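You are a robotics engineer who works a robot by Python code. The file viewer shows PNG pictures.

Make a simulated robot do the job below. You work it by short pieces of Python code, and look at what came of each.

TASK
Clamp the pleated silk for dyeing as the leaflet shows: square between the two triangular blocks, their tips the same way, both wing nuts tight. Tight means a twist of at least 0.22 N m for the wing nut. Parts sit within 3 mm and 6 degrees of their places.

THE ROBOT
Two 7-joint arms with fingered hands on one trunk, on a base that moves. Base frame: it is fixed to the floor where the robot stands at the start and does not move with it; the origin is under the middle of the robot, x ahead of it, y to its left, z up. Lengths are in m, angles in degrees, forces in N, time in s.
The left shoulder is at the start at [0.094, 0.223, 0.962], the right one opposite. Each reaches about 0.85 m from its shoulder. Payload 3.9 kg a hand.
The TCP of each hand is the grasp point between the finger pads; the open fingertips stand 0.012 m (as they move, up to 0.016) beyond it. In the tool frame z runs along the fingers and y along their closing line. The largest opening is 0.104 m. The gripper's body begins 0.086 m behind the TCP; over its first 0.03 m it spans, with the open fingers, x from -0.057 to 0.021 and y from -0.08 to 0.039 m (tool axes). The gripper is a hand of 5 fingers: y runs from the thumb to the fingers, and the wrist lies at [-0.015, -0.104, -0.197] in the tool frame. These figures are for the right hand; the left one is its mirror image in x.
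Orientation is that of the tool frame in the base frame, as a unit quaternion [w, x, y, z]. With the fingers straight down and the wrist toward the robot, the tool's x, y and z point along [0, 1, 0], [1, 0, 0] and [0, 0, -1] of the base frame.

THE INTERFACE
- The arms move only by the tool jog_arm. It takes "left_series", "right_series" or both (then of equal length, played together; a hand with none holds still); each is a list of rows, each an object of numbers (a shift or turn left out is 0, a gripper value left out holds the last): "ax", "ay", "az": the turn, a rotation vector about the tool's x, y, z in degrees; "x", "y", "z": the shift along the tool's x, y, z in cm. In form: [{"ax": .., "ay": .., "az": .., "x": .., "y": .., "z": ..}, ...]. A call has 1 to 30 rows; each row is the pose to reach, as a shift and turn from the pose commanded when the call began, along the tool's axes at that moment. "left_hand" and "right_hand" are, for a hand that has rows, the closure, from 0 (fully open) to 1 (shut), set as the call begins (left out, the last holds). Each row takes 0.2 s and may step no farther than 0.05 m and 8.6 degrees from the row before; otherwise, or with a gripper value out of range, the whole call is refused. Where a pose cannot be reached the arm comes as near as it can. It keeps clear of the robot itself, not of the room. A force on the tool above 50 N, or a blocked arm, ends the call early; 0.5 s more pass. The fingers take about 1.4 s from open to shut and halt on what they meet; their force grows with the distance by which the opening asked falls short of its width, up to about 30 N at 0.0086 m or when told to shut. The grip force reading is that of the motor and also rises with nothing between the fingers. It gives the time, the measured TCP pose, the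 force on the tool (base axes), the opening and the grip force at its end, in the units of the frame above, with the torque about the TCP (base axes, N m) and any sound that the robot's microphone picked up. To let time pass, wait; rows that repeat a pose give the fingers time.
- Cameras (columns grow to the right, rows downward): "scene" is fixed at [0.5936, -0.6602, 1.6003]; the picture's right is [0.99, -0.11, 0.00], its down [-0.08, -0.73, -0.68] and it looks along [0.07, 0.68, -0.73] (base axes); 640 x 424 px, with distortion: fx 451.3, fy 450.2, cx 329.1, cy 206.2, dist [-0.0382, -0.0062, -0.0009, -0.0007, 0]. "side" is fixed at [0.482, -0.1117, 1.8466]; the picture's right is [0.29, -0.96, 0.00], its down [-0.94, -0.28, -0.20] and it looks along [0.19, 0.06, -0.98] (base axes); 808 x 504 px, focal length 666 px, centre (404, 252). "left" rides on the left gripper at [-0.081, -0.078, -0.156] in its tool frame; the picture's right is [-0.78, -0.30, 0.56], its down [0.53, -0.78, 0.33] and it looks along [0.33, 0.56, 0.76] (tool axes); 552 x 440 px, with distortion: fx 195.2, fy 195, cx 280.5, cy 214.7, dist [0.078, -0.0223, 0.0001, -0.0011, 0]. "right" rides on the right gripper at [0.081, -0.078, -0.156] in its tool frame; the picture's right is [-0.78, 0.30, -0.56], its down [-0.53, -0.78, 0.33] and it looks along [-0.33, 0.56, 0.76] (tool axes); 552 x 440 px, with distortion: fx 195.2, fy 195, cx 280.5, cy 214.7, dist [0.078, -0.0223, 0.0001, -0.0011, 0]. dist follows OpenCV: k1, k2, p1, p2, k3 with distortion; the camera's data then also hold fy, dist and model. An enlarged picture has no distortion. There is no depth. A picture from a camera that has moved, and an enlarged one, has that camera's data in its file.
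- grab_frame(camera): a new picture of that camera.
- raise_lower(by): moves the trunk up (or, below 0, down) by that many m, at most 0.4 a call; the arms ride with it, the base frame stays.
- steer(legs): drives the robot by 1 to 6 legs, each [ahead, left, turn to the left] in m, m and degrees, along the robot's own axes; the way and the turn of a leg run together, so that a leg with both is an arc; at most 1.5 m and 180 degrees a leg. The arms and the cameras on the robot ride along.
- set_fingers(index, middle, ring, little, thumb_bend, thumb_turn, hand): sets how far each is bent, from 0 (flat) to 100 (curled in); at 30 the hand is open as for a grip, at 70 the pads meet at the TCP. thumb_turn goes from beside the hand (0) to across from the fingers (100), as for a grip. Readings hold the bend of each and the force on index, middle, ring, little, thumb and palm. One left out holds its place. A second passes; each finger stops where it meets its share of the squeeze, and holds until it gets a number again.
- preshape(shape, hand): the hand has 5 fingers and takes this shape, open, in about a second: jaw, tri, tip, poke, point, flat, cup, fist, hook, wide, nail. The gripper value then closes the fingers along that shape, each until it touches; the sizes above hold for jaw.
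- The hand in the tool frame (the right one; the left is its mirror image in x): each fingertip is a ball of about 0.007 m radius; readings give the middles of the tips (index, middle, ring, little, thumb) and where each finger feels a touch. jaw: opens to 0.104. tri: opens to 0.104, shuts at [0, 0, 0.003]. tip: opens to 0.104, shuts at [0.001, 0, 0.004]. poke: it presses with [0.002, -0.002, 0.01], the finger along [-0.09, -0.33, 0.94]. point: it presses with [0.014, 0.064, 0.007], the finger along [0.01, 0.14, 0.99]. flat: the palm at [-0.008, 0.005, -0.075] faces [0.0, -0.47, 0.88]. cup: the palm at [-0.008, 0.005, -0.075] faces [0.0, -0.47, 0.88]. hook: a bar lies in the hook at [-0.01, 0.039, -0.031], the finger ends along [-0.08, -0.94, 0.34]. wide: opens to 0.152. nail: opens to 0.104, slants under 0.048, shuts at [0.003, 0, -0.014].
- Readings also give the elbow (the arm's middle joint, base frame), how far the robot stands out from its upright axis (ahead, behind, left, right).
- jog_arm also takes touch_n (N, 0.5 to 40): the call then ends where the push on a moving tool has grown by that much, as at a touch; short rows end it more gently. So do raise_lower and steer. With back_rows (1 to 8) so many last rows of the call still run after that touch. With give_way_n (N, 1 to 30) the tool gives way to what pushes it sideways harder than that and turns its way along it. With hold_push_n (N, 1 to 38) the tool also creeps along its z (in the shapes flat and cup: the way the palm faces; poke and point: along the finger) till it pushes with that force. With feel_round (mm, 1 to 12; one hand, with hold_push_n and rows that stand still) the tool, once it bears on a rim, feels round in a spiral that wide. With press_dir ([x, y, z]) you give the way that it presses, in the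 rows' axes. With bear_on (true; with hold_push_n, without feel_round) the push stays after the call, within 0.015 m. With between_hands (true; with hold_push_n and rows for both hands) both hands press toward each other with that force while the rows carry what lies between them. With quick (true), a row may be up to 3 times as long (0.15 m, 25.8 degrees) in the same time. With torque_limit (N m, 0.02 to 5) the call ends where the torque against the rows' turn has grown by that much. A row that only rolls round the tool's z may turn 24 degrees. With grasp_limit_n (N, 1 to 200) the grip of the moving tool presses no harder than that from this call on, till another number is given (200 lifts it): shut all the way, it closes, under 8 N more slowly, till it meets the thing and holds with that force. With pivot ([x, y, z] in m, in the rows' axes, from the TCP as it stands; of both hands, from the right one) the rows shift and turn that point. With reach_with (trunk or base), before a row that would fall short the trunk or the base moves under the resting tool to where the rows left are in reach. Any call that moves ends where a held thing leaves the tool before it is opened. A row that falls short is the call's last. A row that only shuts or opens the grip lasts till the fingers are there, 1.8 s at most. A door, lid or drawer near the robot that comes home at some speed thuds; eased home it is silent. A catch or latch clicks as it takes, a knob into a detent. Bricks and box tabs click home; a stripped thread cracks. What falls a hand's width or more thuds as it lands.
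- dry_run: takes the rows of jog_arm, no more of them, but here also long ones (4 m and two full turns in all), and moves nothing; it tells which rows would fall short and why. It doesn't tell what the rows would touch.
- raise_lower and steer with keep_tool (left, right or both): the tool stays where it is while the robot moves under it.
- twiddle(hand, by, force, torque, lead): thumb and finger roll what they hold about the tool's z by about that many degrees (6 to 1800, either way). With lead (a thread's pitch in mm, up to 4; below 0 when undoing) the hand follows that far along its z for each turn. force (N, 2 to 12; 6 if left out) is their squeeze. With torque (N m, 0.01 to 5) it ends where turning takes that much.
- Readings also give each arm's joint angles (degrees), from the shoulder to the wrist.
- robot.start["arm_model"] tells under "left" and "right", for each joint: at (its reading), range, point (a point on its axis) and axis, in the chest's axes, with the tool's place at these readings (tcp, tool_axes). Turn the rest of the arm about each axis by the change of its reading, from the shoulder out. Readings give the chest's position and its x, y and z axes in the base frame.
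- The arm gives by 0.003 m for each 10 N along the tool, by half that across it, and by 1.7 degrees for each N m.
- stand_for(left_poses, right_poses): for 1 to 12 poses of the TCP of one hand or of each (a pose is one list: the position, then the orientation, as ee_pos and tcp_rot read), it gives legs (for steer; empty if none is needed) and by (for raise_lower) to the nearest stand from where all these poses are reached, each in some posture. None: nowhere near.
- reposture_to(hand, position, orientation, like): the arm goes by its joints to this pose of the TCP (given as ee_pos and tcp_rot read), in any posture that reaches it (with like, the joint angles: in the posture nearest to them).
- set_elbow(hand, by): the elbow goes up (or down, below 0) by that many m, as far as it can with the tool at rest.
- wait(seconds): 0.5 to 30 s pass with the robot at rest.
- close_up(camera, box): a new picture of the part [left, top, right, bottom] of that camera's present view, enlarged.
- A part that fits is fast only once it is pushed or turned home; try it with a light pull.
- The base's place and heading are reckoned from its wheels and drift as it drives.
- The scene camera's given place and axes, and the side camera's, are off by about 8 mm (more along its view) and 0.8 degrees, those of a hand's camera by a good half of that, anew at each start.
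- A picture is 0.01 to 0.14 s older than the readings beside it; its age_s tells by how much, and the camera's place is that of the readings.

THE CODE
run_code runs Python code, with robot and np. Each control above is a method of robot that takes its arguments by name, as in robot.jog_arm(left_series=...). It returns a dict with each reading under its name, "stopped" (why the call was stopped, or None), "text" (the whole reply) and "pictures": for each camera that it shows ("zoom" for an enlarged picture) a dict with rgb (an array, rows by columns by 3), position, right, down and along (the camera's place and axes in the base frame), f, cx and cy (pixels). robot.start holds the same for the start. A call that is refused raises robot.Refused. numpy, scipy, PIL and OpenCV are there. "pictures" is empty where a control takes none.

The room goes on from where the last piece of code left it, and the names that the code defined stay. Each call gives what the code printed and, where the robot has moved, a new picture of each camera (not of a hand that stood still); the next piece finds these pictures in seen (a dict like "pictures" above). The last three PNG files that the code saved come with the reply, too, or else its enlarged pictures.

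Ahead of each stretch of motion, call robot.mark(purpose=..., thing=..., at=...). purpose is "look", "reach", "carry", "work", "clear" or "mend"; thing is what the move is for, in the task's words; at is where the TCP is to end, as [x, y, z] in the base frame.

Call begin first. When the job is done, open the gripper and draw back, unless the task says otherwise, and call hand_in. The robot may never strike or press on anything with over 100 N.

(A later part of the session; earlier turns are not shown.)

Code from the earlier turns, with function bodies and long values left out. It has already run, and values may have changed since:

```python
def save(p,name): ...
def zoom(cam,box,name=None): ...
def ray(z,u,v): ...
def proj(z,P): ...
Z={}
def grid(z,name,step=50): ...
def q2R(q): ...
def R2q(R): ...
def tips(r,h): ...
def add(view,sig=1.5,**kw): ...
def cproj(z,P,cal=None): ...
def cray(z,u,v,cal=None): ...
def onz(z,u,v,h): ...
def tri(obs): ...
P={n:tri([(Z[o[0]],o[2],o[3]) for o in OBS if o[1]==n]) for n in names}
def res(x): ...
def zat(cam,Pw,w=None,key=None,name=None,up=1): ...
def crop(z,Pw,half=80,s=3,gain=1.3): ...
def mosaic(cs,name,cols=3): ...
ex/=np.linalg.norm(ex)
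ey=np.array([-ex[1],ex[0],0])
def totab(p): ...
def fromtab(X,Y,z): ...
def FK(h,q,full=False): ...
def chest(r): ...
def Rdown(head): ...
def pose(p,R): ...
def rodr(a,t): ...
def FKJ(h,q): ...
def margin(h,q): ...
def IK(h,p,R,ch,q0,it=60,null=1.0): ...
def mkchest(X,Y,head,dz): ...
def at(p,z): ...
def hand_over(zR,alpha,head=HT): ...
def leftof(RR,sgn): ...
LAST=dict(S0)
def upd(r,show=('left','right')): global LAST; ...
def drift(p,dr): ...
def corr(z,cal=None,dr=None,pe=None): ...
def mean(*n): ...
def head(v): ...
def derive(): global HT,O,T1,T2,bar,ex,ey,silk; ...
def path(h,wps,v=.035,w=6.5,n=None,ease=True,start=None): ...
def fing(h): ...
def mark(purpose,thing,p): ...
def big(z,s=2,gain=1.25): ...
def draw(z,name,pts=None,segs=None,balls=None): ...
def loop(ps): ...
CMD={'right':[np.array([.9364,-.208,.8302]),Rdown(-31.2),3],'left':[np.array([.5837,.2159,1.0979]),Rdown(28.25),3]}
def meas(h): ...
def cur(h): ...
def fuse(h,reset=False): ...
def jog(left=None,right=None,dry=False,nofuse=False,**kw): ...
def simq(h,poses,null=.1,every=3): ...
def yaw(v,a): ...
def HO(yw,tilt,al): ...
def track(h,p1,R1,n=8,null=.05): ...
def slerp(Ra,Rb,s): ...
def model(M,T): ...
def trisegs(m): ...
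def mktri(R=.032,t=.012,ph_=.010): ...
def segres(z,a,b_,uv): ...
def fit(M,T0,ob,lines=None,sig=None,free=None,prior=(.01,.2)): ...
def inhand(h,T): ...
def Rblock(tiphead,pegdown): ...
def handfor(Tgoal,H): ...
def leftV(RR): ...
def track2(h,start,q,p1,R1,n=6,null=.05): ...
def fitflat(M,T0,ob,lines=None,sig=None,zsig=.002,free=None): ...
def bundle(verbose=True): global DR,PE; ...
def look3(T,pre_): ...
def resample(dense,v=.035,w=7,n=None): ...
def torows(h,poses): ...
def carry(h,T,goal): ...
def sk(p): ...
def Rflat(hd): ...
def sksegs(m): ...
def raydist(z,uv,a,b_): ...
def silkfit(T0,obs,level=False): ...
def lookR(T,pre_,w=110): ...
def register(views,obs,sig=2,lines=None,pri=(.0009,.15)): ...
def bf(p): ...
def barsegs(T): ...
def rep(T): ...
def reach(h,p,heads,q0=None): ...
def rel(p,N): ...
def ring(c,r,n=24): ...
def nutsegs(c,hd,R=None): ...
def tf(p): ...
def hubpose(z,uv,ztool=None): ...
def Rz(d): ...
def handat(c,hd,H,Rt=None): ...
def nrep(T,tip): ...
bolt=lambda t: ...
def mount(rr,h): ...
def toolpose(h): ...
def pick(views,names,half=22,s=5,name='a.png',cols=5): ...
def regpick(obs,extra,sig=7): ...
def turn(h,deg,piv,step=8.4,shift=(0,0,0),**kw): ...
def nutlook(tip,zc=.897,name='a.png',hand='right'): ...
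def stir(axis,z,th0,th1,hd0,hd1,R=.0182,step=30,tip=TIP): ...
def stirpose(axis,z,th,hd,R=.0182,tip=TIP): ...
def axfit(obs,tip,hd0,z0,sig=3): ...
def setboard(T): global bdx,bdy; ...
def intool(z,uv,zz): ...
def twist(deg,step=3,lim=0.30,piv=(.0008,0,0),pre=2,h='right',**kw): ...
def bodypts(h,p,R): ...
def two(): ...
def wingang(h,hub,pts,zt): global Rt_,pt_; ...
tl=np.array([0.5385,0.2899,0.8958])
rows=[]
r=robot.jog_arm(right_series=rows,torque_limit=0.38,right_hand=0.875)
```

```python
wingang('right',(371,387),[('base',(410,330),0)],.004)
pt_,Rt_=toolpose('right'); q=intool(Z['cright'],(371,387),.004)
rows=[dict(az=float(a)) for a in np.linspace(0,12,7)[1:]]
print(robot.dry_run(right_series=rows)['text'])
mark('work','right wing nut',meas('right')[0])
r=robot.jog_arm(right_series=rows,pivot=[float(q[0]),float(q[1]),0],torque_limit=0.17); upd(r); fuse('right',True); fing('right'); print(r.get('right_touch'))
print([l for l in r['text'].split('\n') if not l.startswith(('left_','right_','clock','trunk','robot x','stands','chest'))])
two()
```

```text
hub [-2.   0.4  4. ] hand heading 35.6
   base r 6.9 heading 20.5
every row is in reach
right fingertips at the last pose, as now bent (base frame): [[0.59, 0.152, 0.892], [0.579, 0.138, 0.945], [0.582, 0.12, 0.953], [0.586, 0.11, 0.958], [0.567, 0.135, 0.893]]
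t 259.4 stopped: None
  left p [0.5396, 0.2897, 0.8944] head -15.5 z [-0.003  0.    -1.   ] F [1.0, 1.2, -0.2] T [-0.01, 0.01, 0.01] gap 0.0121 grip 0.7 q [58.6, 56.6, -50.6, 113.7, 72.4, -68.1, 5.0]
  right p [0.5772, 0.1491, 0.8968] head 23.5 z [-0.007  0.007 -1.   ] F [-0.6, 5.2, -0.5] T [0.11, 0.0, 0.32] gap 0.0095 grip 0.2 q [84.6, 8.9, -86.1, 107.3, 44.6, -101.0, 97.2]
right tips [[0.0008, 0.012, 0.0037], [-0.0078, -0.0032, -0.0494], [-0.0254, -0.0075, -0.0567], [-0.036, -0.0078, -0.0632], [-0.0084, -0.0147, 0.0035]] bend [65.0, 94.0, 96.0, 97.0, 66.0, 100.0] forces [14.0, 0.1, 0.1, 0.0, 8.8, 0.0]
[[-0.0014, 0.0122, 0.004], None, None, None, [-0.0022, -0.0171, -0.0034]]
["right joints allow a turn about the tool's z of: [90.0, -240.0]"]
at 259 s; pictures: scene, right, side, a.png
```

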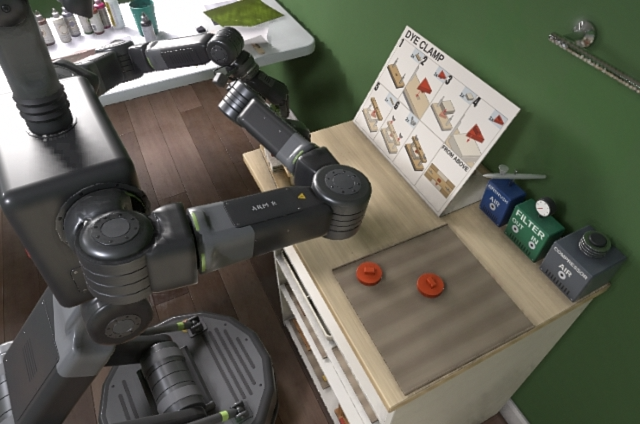

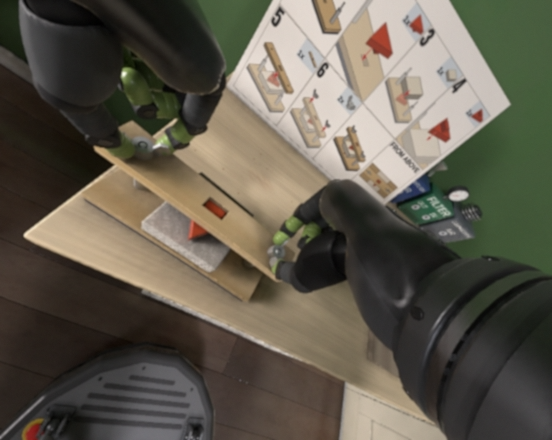

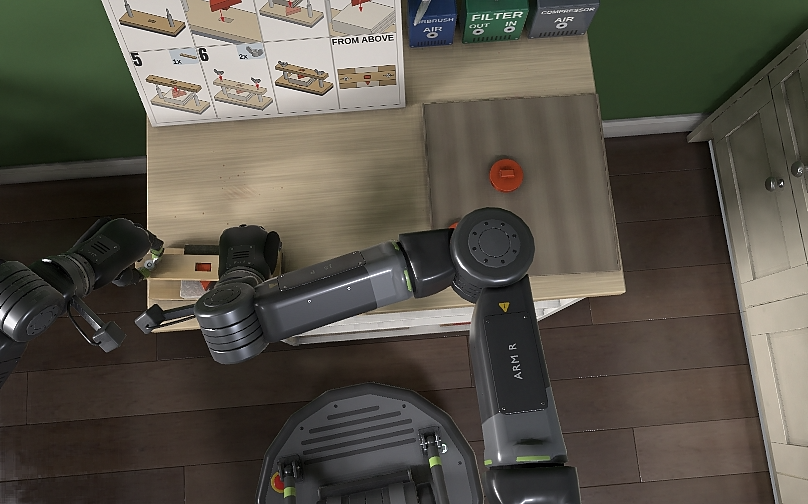

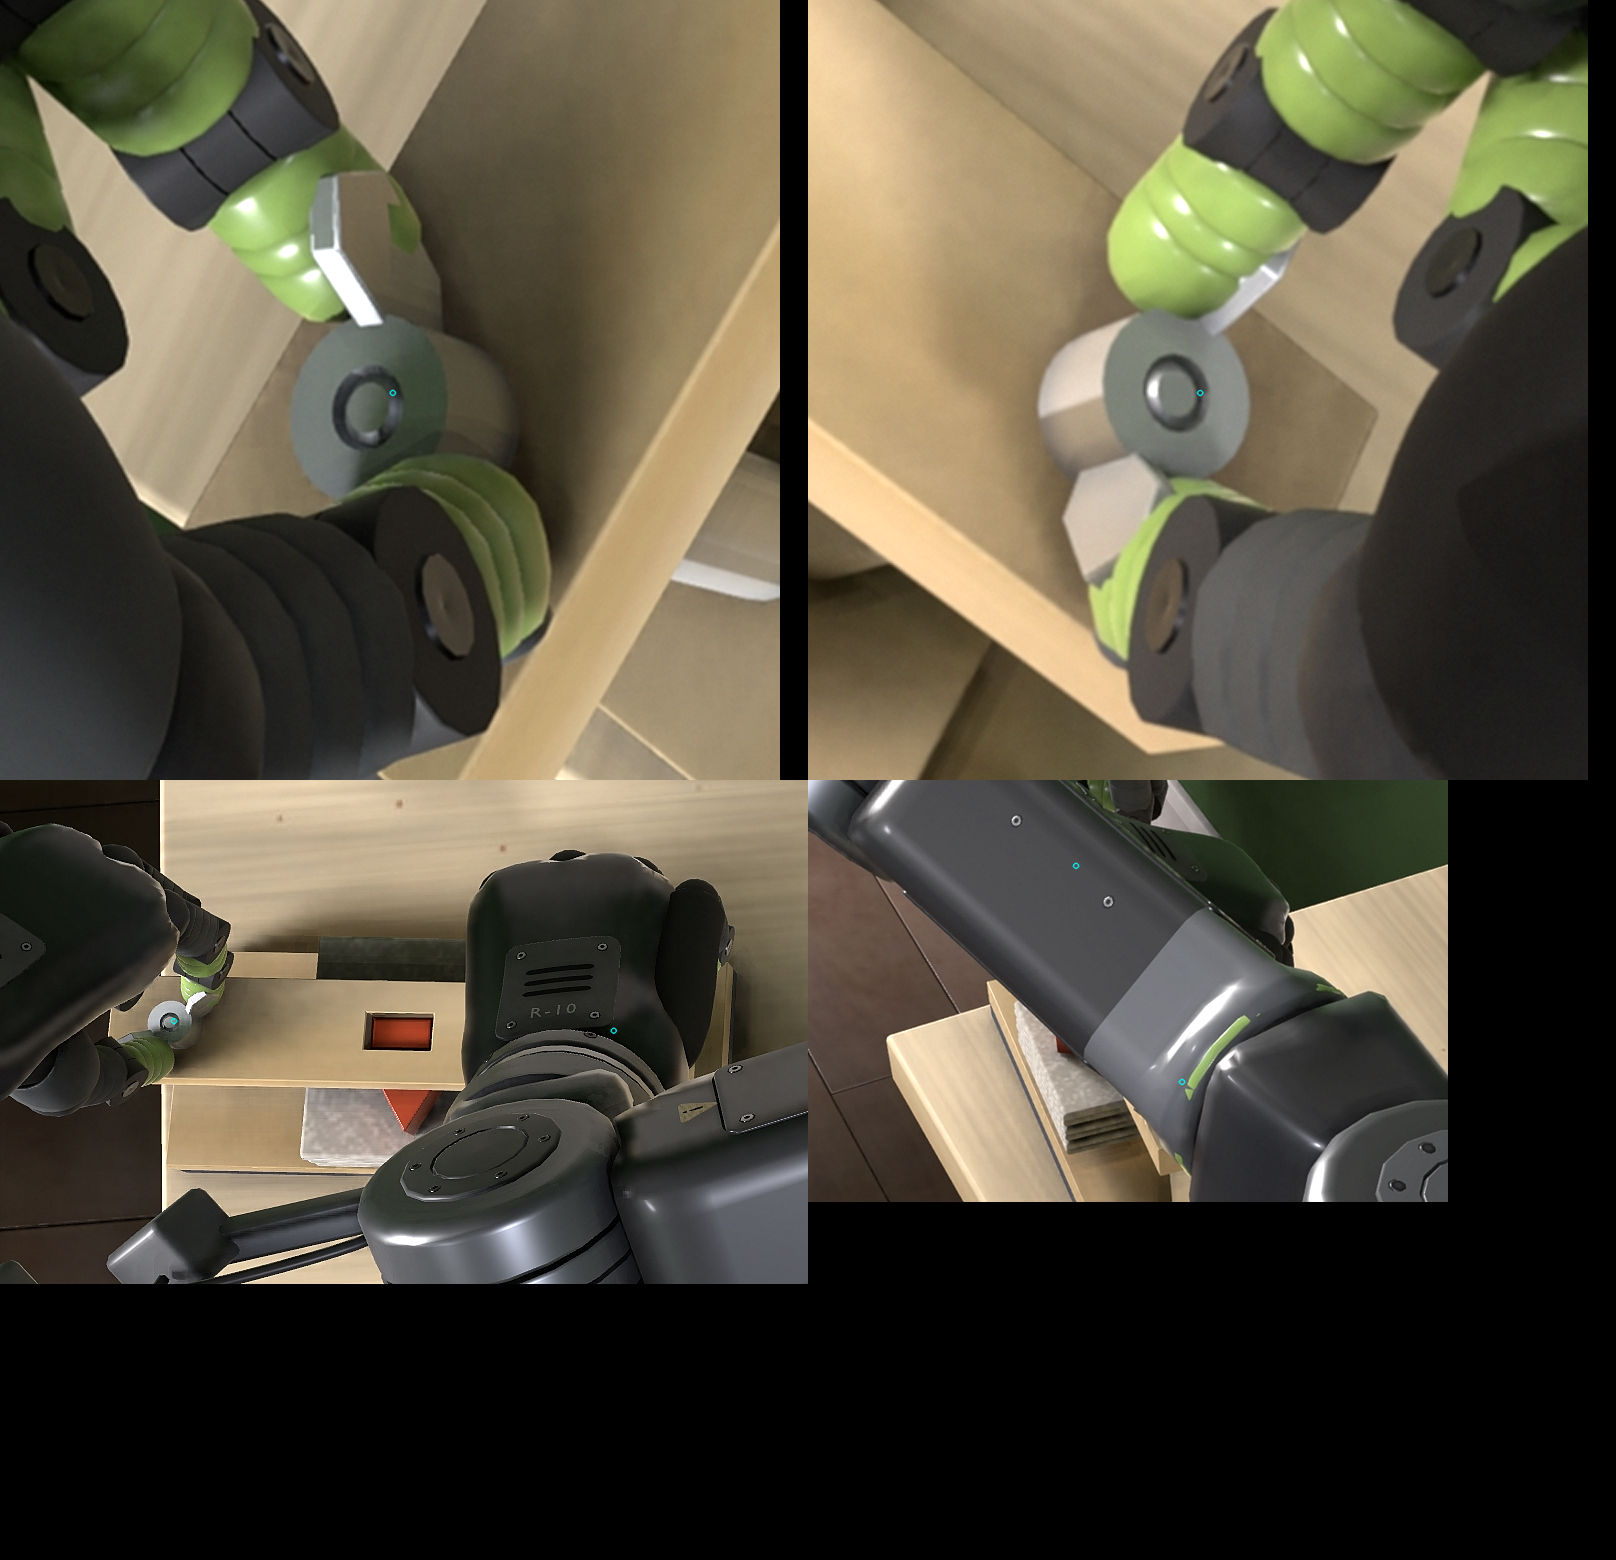

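```python
pl,Rl=cur('left'); pr,Rr=cur('right')
tl=pl+0.0015*ex; tr=pr+0.0165*ey+0.003*ex
Rr2=Rz(9)@Rr
mark('mend','base board',tr)
L=path('left',[(tl,Rl)],n=6); R_=path('right',[(tr,Rr2)],n=6)
print(ex,ey,np.degrees(np.arctan2(Rr2[1,1],Rr2[0,1])))
r=jog(left=L,right=R_)
fing('left'); fing('right')
two()
```

```text
[ 0.3691 -0.9294  0.    ] [0.9294 0.3691 0.    ] 32.51115871855426
t 261.1 stopped: None
  left p [0.5374, 0.2873, 0.8948] head -15.5 z [ 0.     0.003 -1.   ] F [0.7, 0.6, 0.4] T [0.0, -0.02, 0.03] gap 0.0117 grip 0.6 q [58.4, 56.5, -50.7, 113.5, 72.2, -68.0, 5.0]
  right p [0.5921, 0.149, 0.8955] head 32.2 z [-0.005 -0.002 -1.   ] F [-5.9, -0.6, 0.2] T [0.01, 0.08, 0.15] gap 0.0105 grip 0.3 q [85.5, 12.4, -86.8, 107.0, 45.3, -92.8, 87.9]
    left meas-cmd mm [-1.6 -0.6 -0.8] deg [-0.07  0.09  0.31]
    right meas-cmd mm [-1.5 -3.4 -1.3] deg [ 0.09 -0.45  0.31]
   ["left joints allow a turn about the tool's z of: [180.0, -150.0]", "right joints allow a turn about the tool's z of: [110.0, -220.0]"]
left tips [[0.0008, 0.016, 0.0047], [0.009, -0.0041, -0.0491], [0.0249, -0.0074, -0.0558], [0.0352, -0.0076, -0.0624], [-0.0006, -0.0141, 0.0032]] bend [62.0, 94.0, 96.0, 97.0, 65.0, 100.0] forces [1.9, 0.0, 0.1, 0.0, 1.4, 0.0]
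right tips [[0.0016, 0.0081, 0.0026], [-0.0078, -0.0032, -0.0494], [-0.0254, -0.0075, -0.0567], [-0.036, -0.0078, -0.0632], [-0.0059, -0.0188, 0.0041]] bend [70.0, 94.0, 96.0, 97.0, 66.0, 100.0] forces [7.7, 0.0, 0.1, 0.1, 6.3, 0.0]
at 261 s; pictures: scene, right, side, a.png
```

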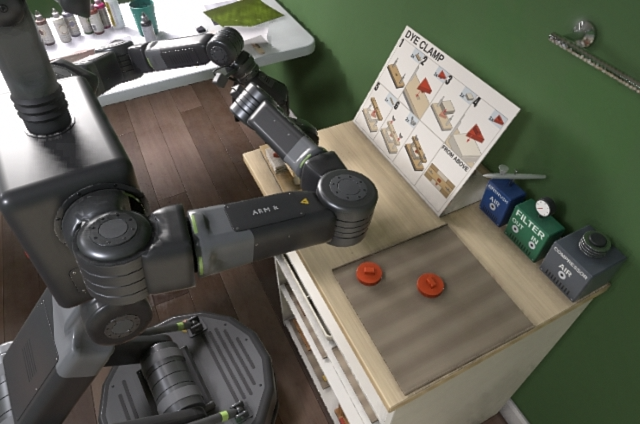

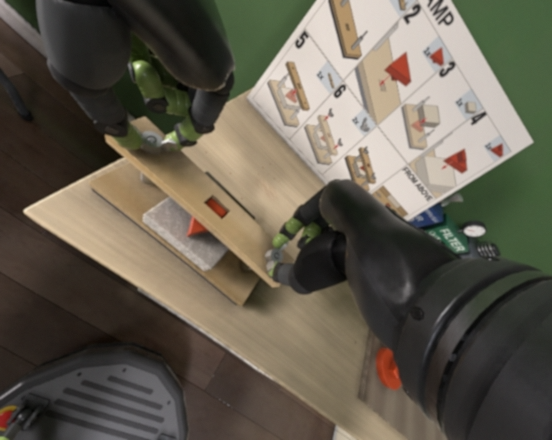

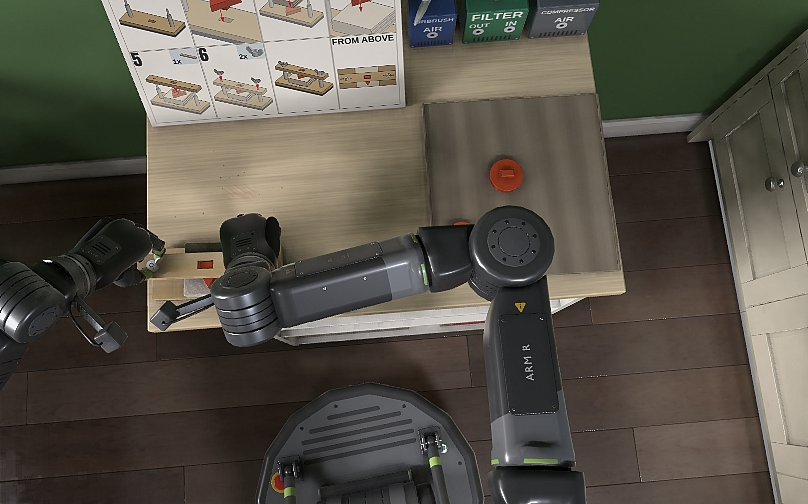

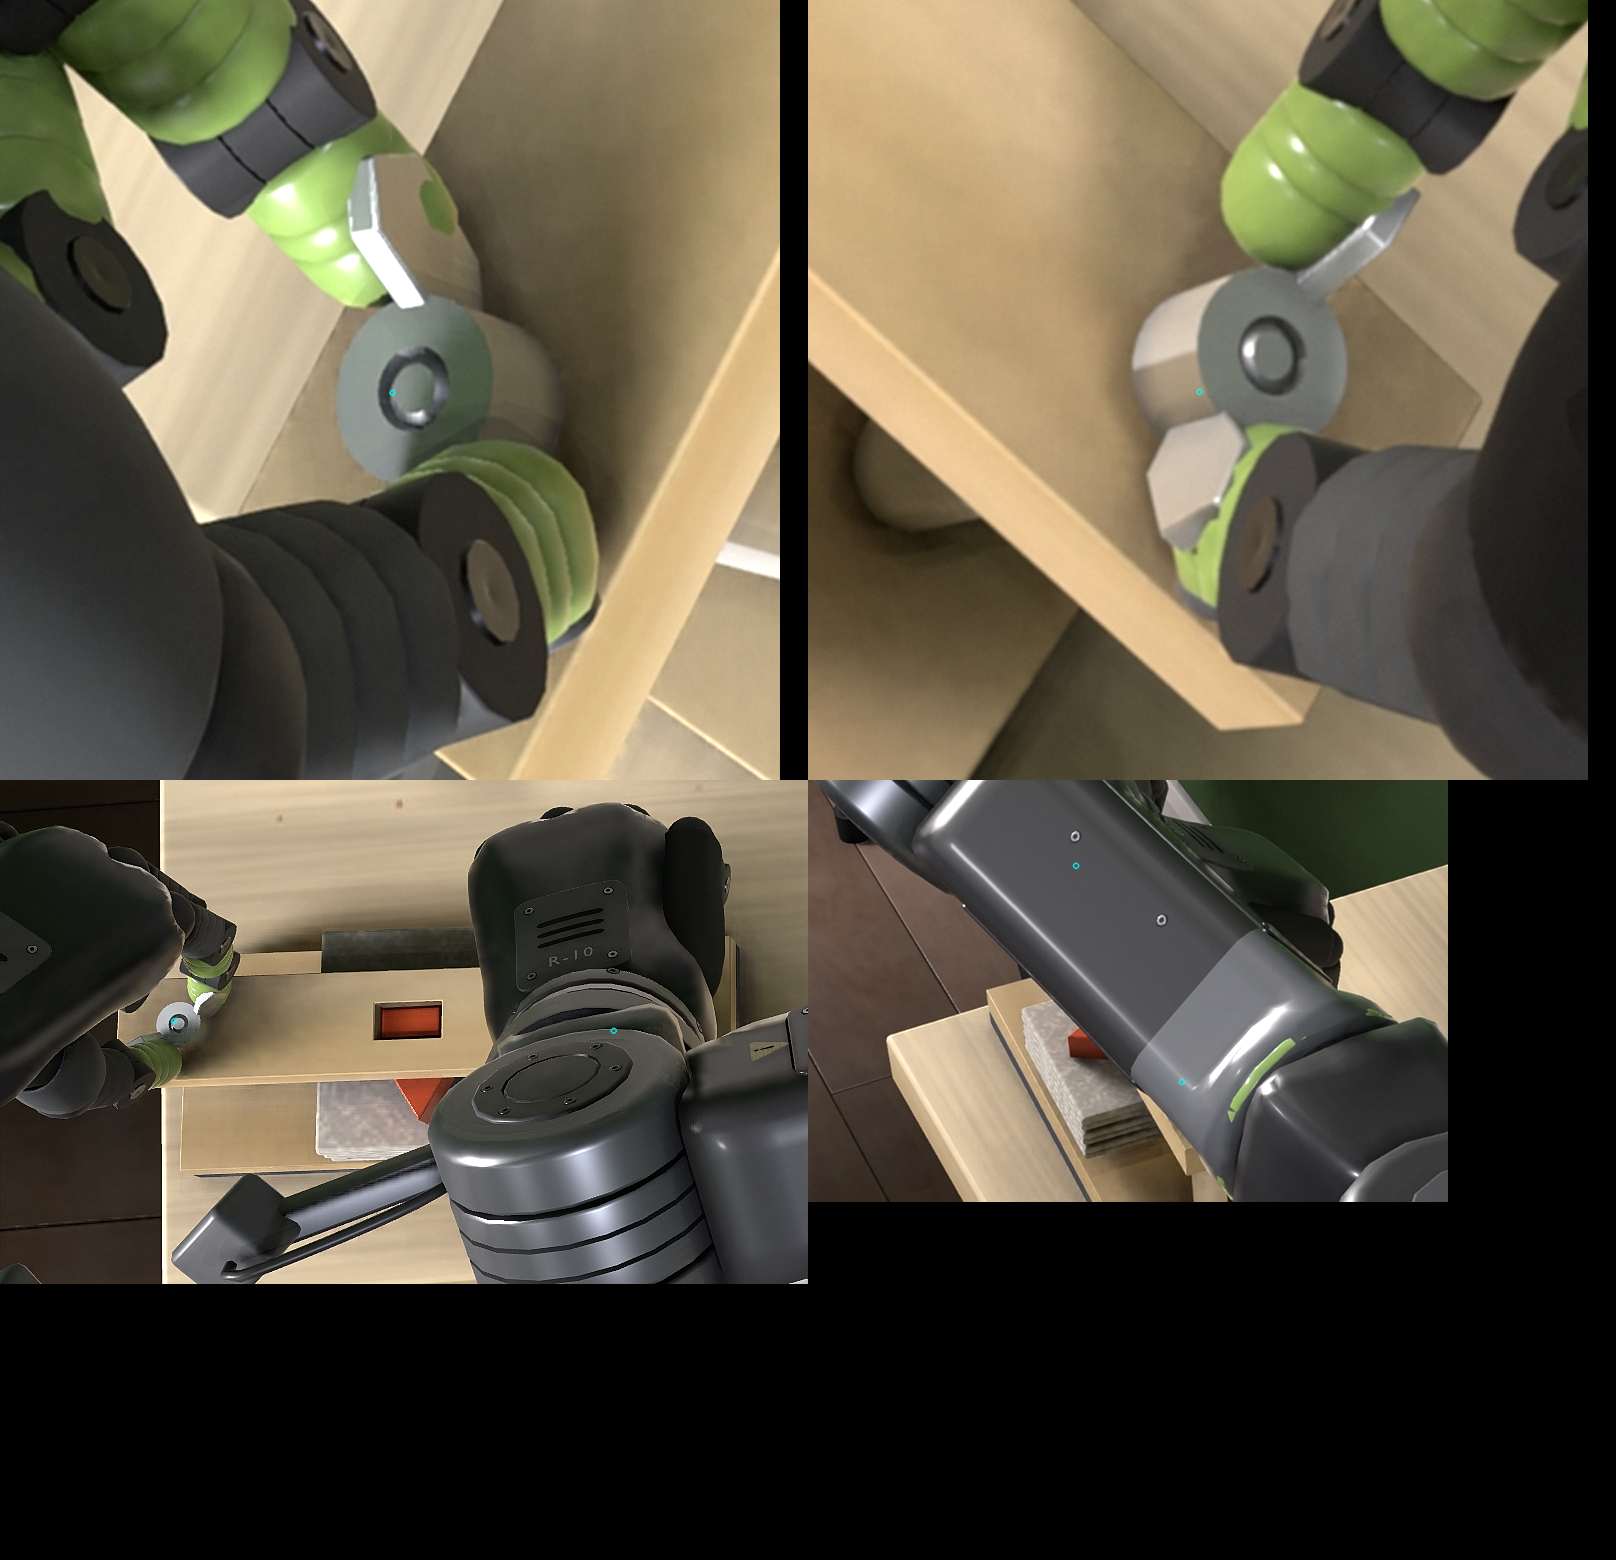

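```python
s0=robot.start['pictures']['side']['rgb']; s1=robot.grab_frame(camera='side')['pictures']['side']['rgb']
from PIL import Image
box=(130,230,300,320)
a=np.array(Image.fromarray(np.asarray(s0).astype(np.uint8)).crop(box).resize((170*8,90*8),Image.BICUBIC)); b=np.array(Image.fromarray(np.asarray(s1).astype(np.uint8)).crop(box).resize((170*8,90*8),Image.BICUBIC))
Image.fromarray(np.vstack([a,b])).save('a.png')
pt_,Rt_=toolpose('right'); q=intool(Z['cright'],(464,354),.003); print('right hub',(q*1000).round(1),totab(pt_+Rt_@q))
pt_,Rt_=toolpose('left'); q=intool(Z['cleft'],(414,388),.002); print('left hub',(q*1000).round(1),totab(pt_+Rt_@q))
print({k:np.round(totab(v),4) for k,v in P.items() if k[0]=='b' or k.startswith('tip')})
```

```text
right hub [-1.1 -5.2  3. ] [ 0.0768 -0.0084  0.8925]
left hub [-0.7 -0.5  2. ] [-0.0747 -0.0018  0.8932]
{'bBL': array([-0.096 ,  0.0424,  0.8199]), 'bBR': array([0.1013, 0.0217, 0.8199]), 'bFL': array([-0.1046, -0.0366,  0.8199]), 'bFR': array([ 0.0931, -0.0575,  0.8199]), 'botBR': array([0.0998, 0.0397, 0.8014]), 'botFR': array([ 0.0999, -0.0399,  0.8014]), 'tipL': array([-0.076 ,  0.0003,  0.8927]), 'tipR': array([ 0.0728, -0.0154,  0.8926])}
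at 261 s; pictures: a.png
```

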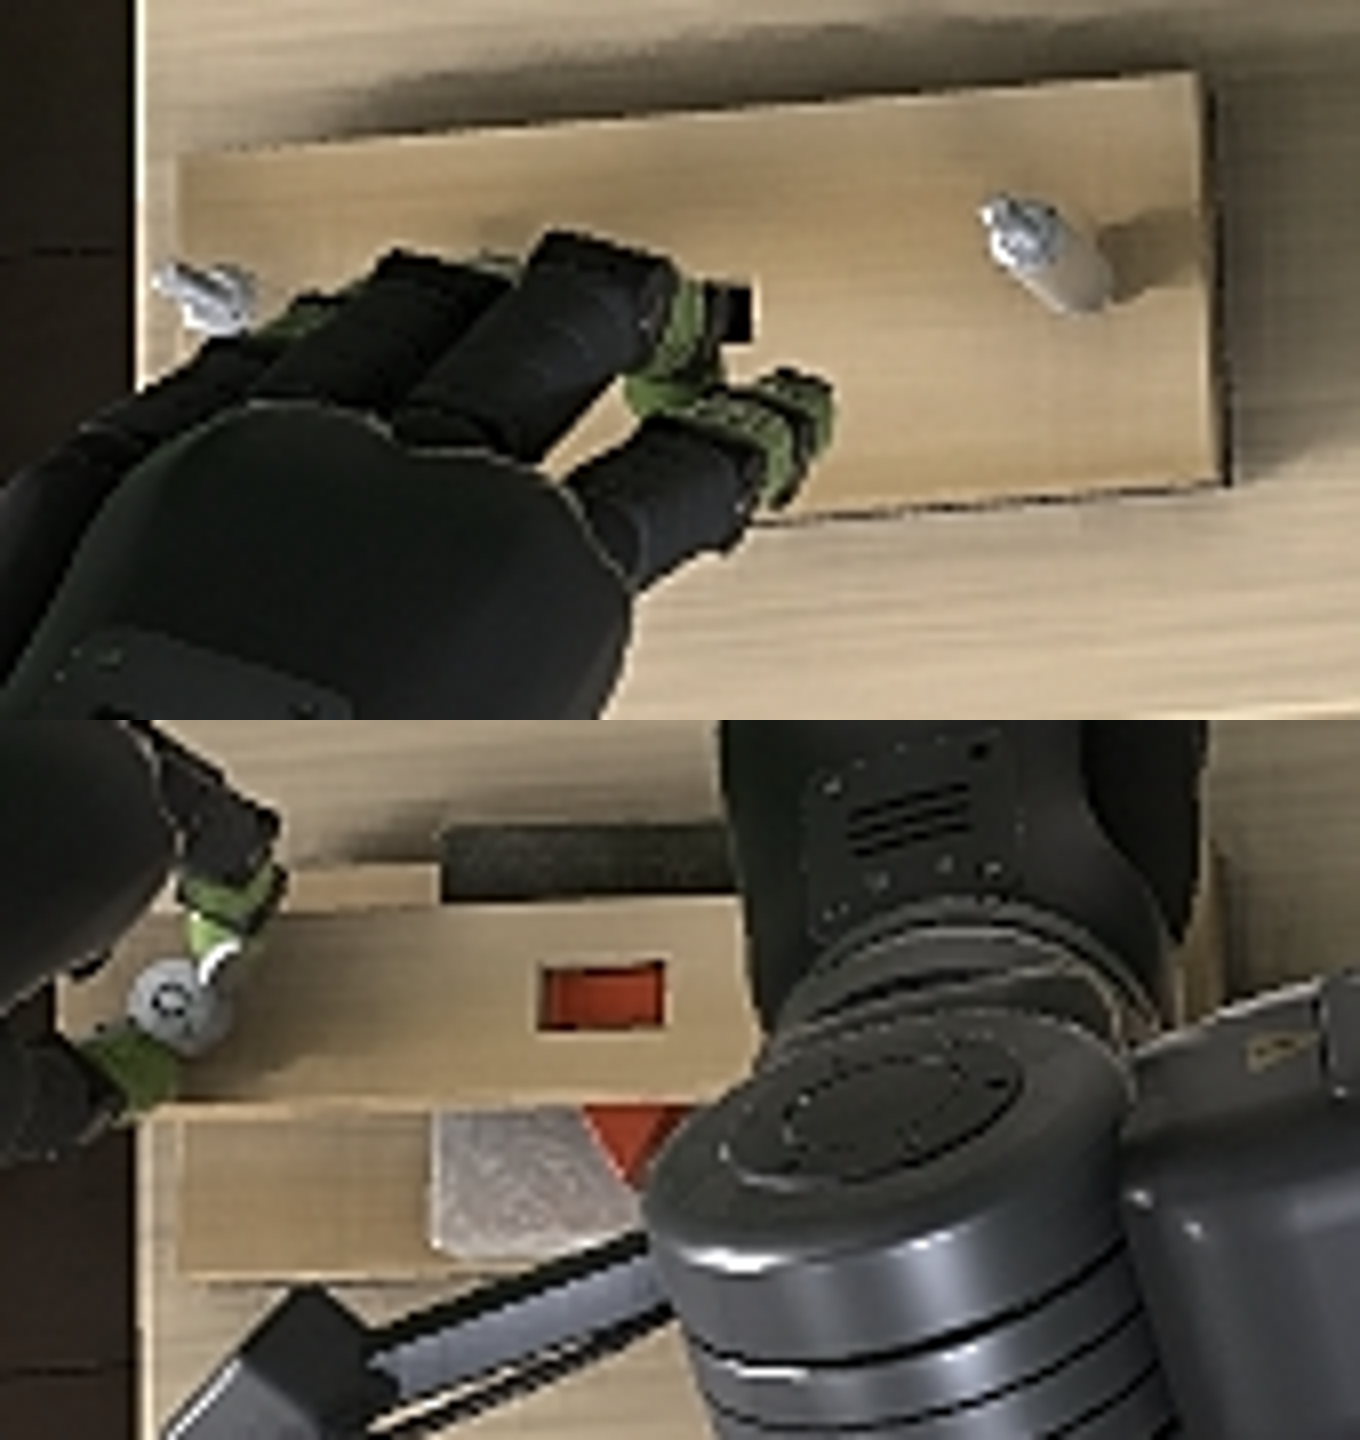

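```python
pr,Rr=cur('right')
tr=pr+0.0085*ey-0.0003*ex
mark('mend','base board',tr)
r=jog(right=path('right',[(tr,Rz(3)@Rr)],n=4))
fing('right'); print(LAST['left_force'])
s1=robot.grab_frame(camera='side')['pictures']['side']['rgb']
b=np.array(Image.fromarray(np.asarray(s1).astype(np.uint8)).crop(box).resize((170*8,90*8),Image.BICUBIC))
Image.fromarray(np.vstack([a,b])).save('b.png')
P['tipR']=fromtab(0.0755,0,0.8926) if fromtab.__code__.co_argcount==3 else fromtab(np.array([0.0755,0,0.8926]))
two()
```

```text
t 262.2 stopped: None
  right p [0.5991, 0.1517, 0.8954] head 35.1 z [-0.012  0.004 -1.   ] F [-7.0, -1.6, 0.6] T [-0.02, 0.05, 0.17] gap 0.0113 grip 0.7 q [85.4, 13.7, -86.5, 106.1, 45.5, -89.5, 84.1]
    right meas-cmd mm [-1.6 -2.4 -0.8] deg [0.15 0.24 0.28]
   ["right joints allow a turn about the tool's z of: [110.0, -220.0]"]
right tips [[0.0016, 0.0081, 0.0026], [-0.0081, -0.0037, -0.048], [-0.0254, -0.0075, -0.0567], [-0.036, -0.0078, -0.0632], [-0.0059, -0.0188, 0.0041]] bend [70.0, 94.0, 96.0, 97.0, 66.0, 100.0] forces [7.5, 0.1, 0.0, 0.0, 7.3, 0.0]
[1.4, -0.5, 0.2]
at 262 s; pictures: scene, right, side, b.png, a.png
```

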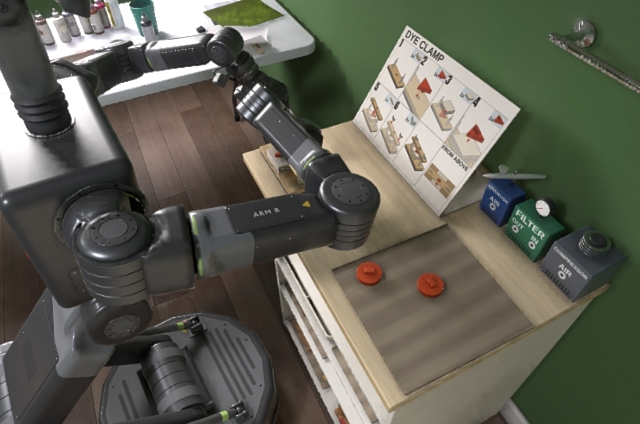

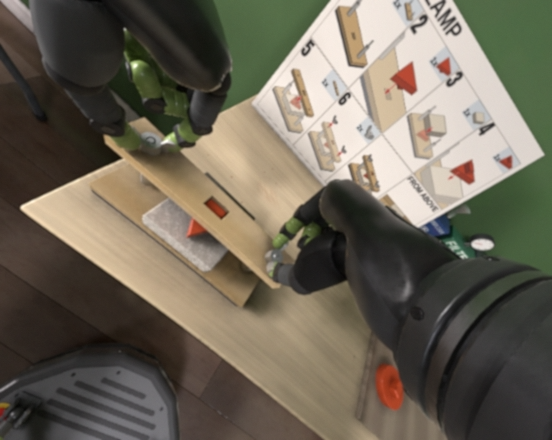

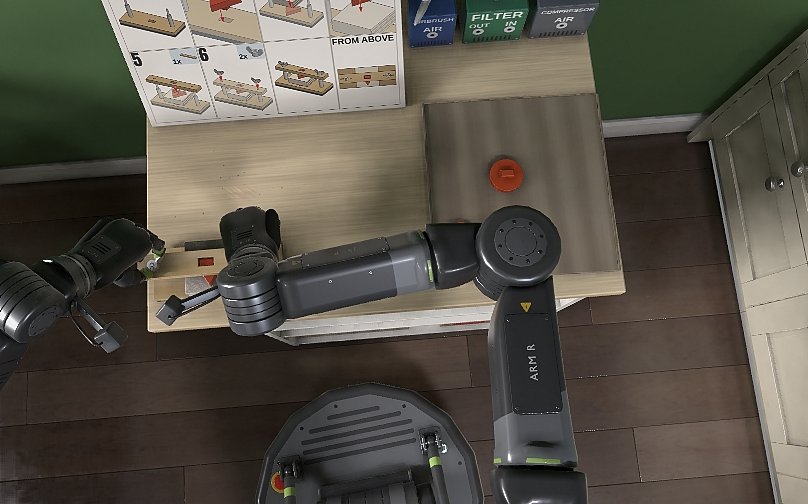

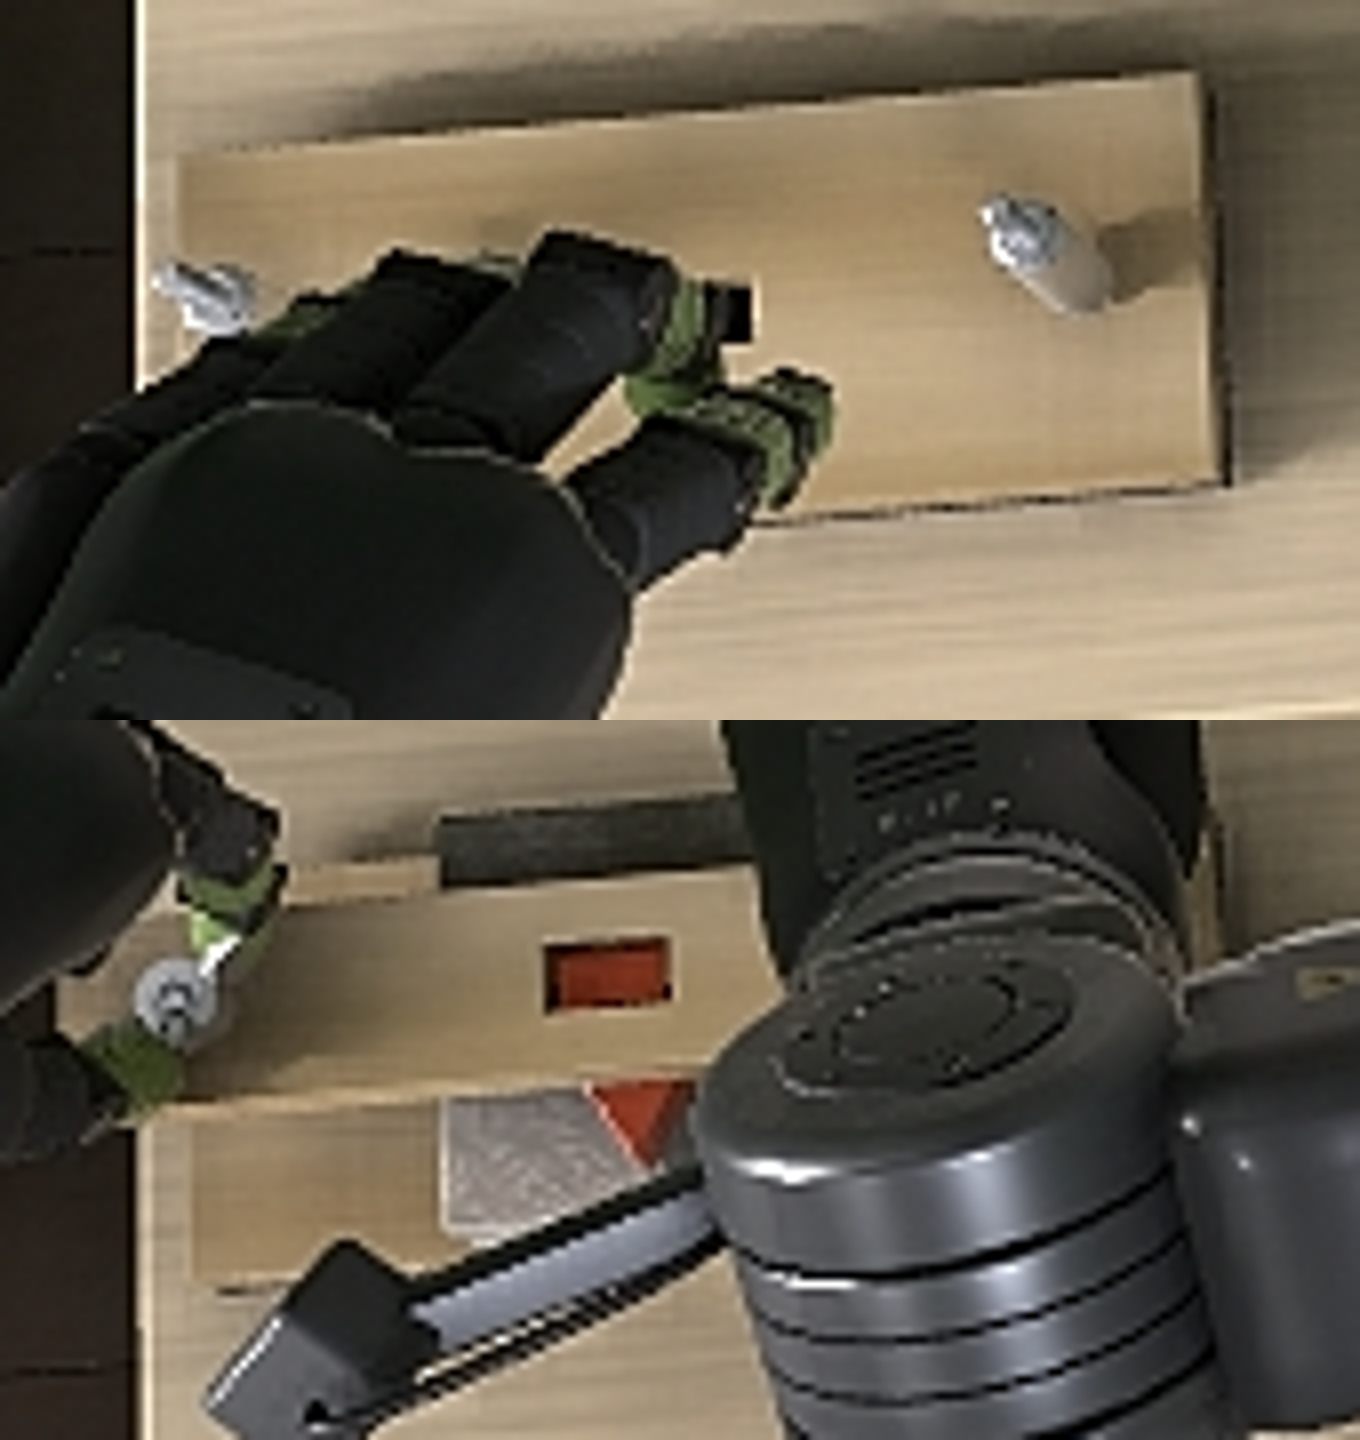

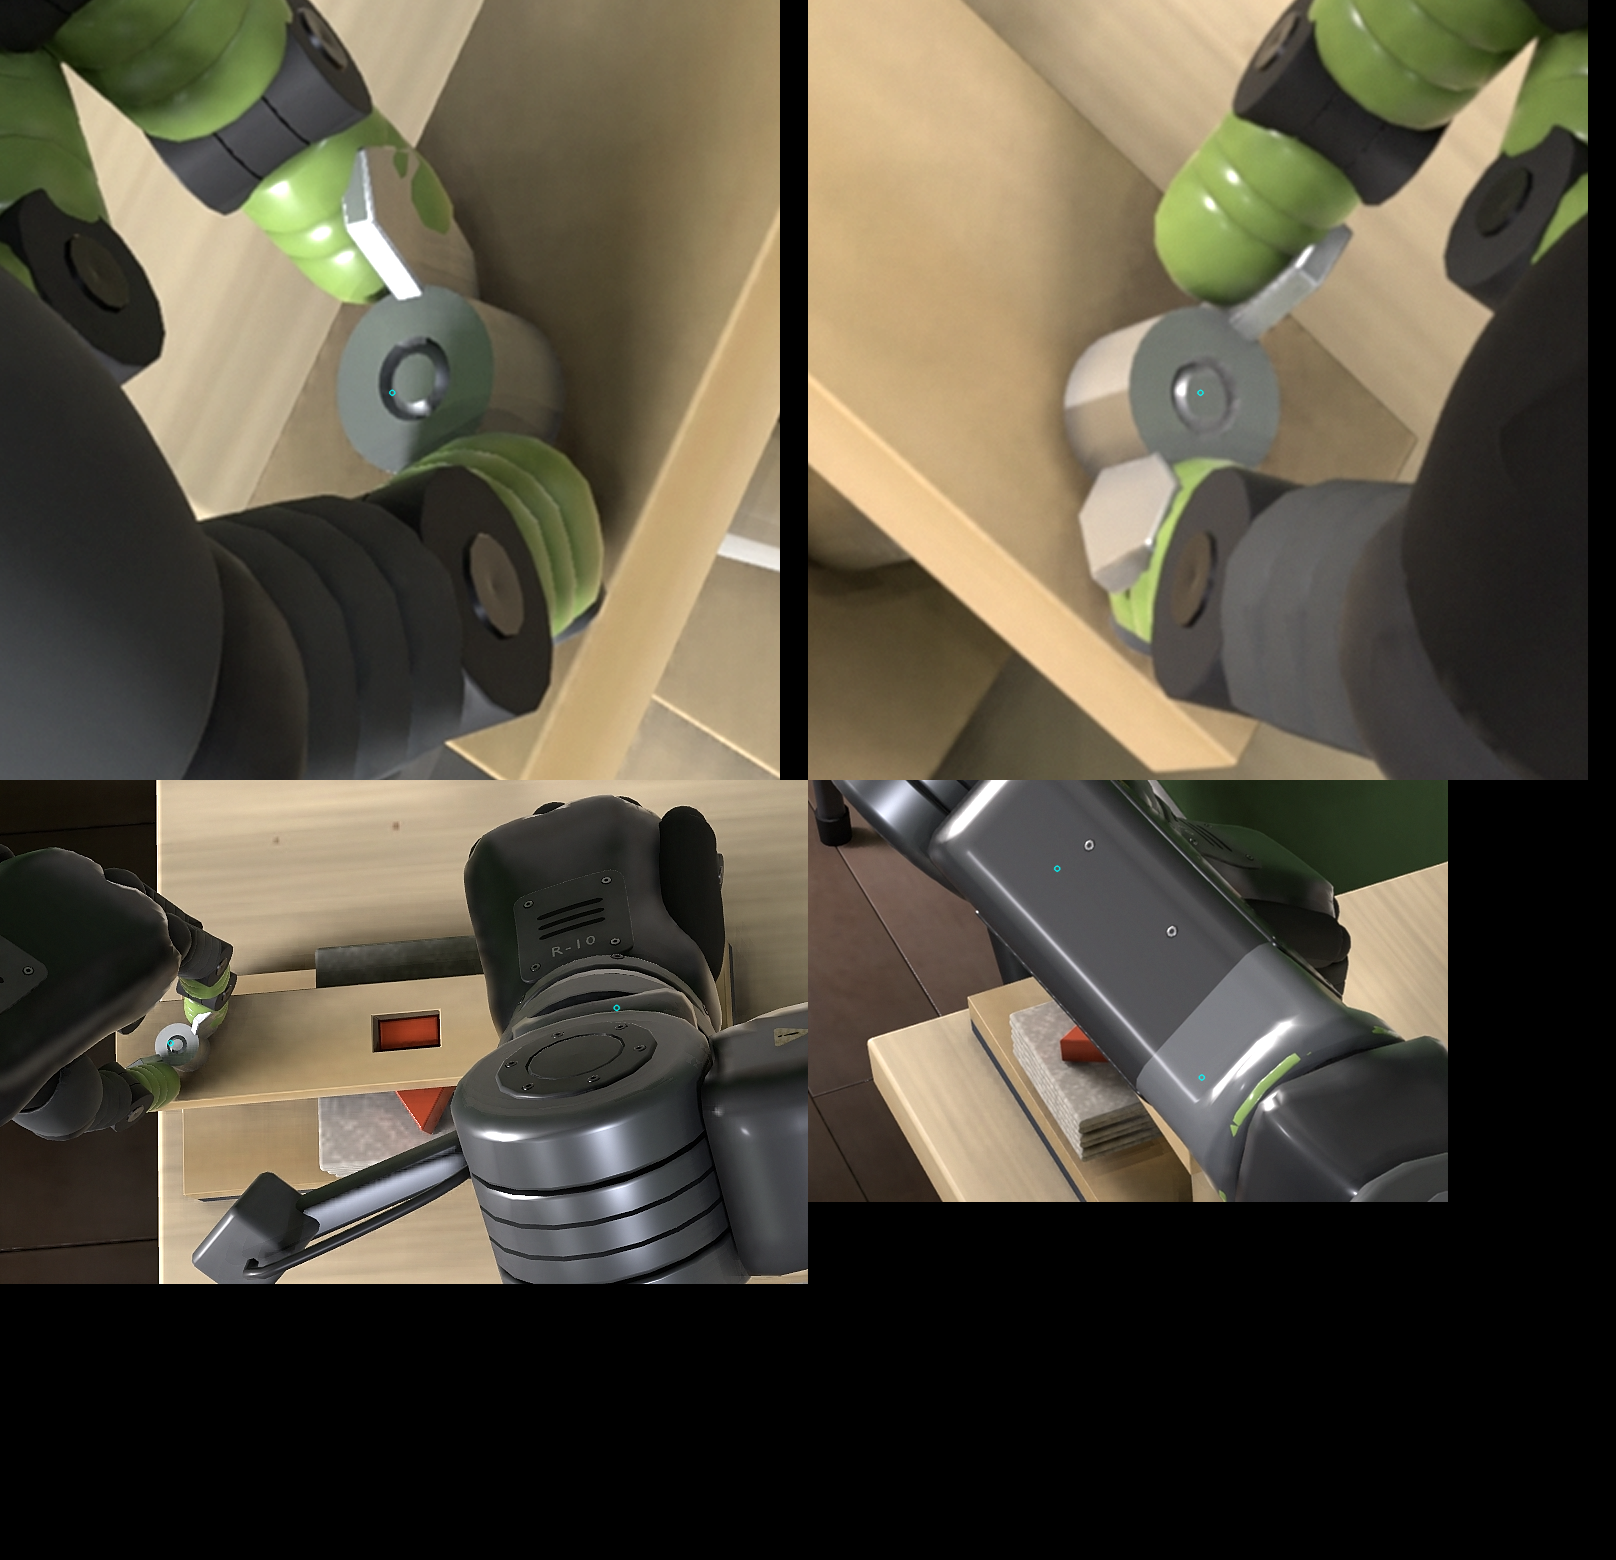

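```python
def T3(x,y,z): return fromtab(x,y,z) if fromtab.__code__.co_argcount==3 else fromtab(np.array([x,y,z]))
pl,Rl=cur('left'); pr,Rr=cur('right')
hr=np.degrees(np.arctan2(Rr[1,1],Rr[0,1]))
pl1=pl+[0,0,.003]; pr1=pr-0.006*Rr[:,1]+[0,0,.003]
L1=path('left',[(pl1,Rdown(-8))],n=3); R1=path('right',[(pr1,Rdown(hr+12))],n=3)
el=T3(-0.17,-0.06,0.99); er=T3(0.19,-0.10,1.0)
L2=path('left',[(pl1+[0,0,.035],Rdown(-8)),(el,Rdown(-8))],n=10,start=L1[-1]); R2=path('right',[(pr1+[0,0,.035],Rdown(hr+14)),(er,Rdown(62))],n=10,start=R1[-1])
d=jog(left=L1+L2,right=R1+R2,dry=True)
print([np.round(p[2],3) for p,_ in L1+L2]); print([np.round(totab(p),3).tolist() for p,_ in R1+R2])
if 'every row is in reach' in d['text']:
    mark('clear','wing nuts',er)
    r=jog(left=L1+L2,right=R1+R2,left_hand=0.0,right_hand=0.0)
```

```text
every row is in reach
left fingertips at the last pose, as now bent (base frame): [[0.465, 0.352, 0.985], [0.447, 0.364, 1.039], [0.446, 0.38, 1.046], [0.447, 0.391, 1.053], [0.435, 0.354, 0.987]]
right fingertips at the last pose, as now bent (base frame): [[0.548, 0.013, 0.997], [0.552, -0.002, 1.048], [0.565, -0.014, 1.057], [0.574, -0.02, 1.063], [0.542, -0.015, 0.996]]
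[np.float64(0.896), np.float64(0.897), np.float64(0.898), np.float64(0.908), np.float64(0.925), np.float64(0.945), np.float64(0.961), np.float64(0.973), np.float64(0.981), np.float64(0.986), np.float64(0.989), np.float64(0.99), np.float64(0.99)]
[[0.073, 0.005, 0.897], [0.073, 0.003, 0.898], [0.074, 0.001, 0.899], [0.074, 0.001, 0.911], [0.074, 0.001, 0.933], [0.081, -0.005, 0.957], [0.096, -0.018, 0.973], [0.113, -0.033, 0.984], [0.132, -0.05, 0.992], [0.152, -0.067, 0.997], [0.171, -0.084, 0.999], [0.184, -0.095, 1.0], [0.19, -0.1, 1.0]]
t 265.3 stopped: None
  left p [0.4488, 0.3531, 0.9923] head -8.6 z [-0.005 -0.004 -1.   ] F [-0.2, 0.0, 0.3] T [0.0, 0.01, 0.02] gap 0.0987 grip 0.1 q [59.9, 76.4, -38.7, 118.6, 90.4, -72.3, 2.3]
  right p [0.5462, 0.0035, 0.9996] head 61.5 z [ 0.007 -0.004 -1.   ] F [-0.3, 0.1, 0.4] T [0.02, 0.05, 0.02] gap 0.0974 grip 0.1 q [94.1, 39.7, -72.3, 138.6, 69.2, -86.2, 64.3]
    left meas-cmd mm [ 0.5 -0.6  2.3] deg [ 0.23 -0.26  0.6 ]
    right meas-cmd mm [ 2.2 -0.9 -0.4] deg [ 0.   -0.47  0.49]
   ["left joints allow a turn about the tool's z of: [180.0, -170.0]", "right joints allow a turn about the tool's z of: [160.0, -230.0]"]
at 265 s; pictures: scene, right, left, side
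```

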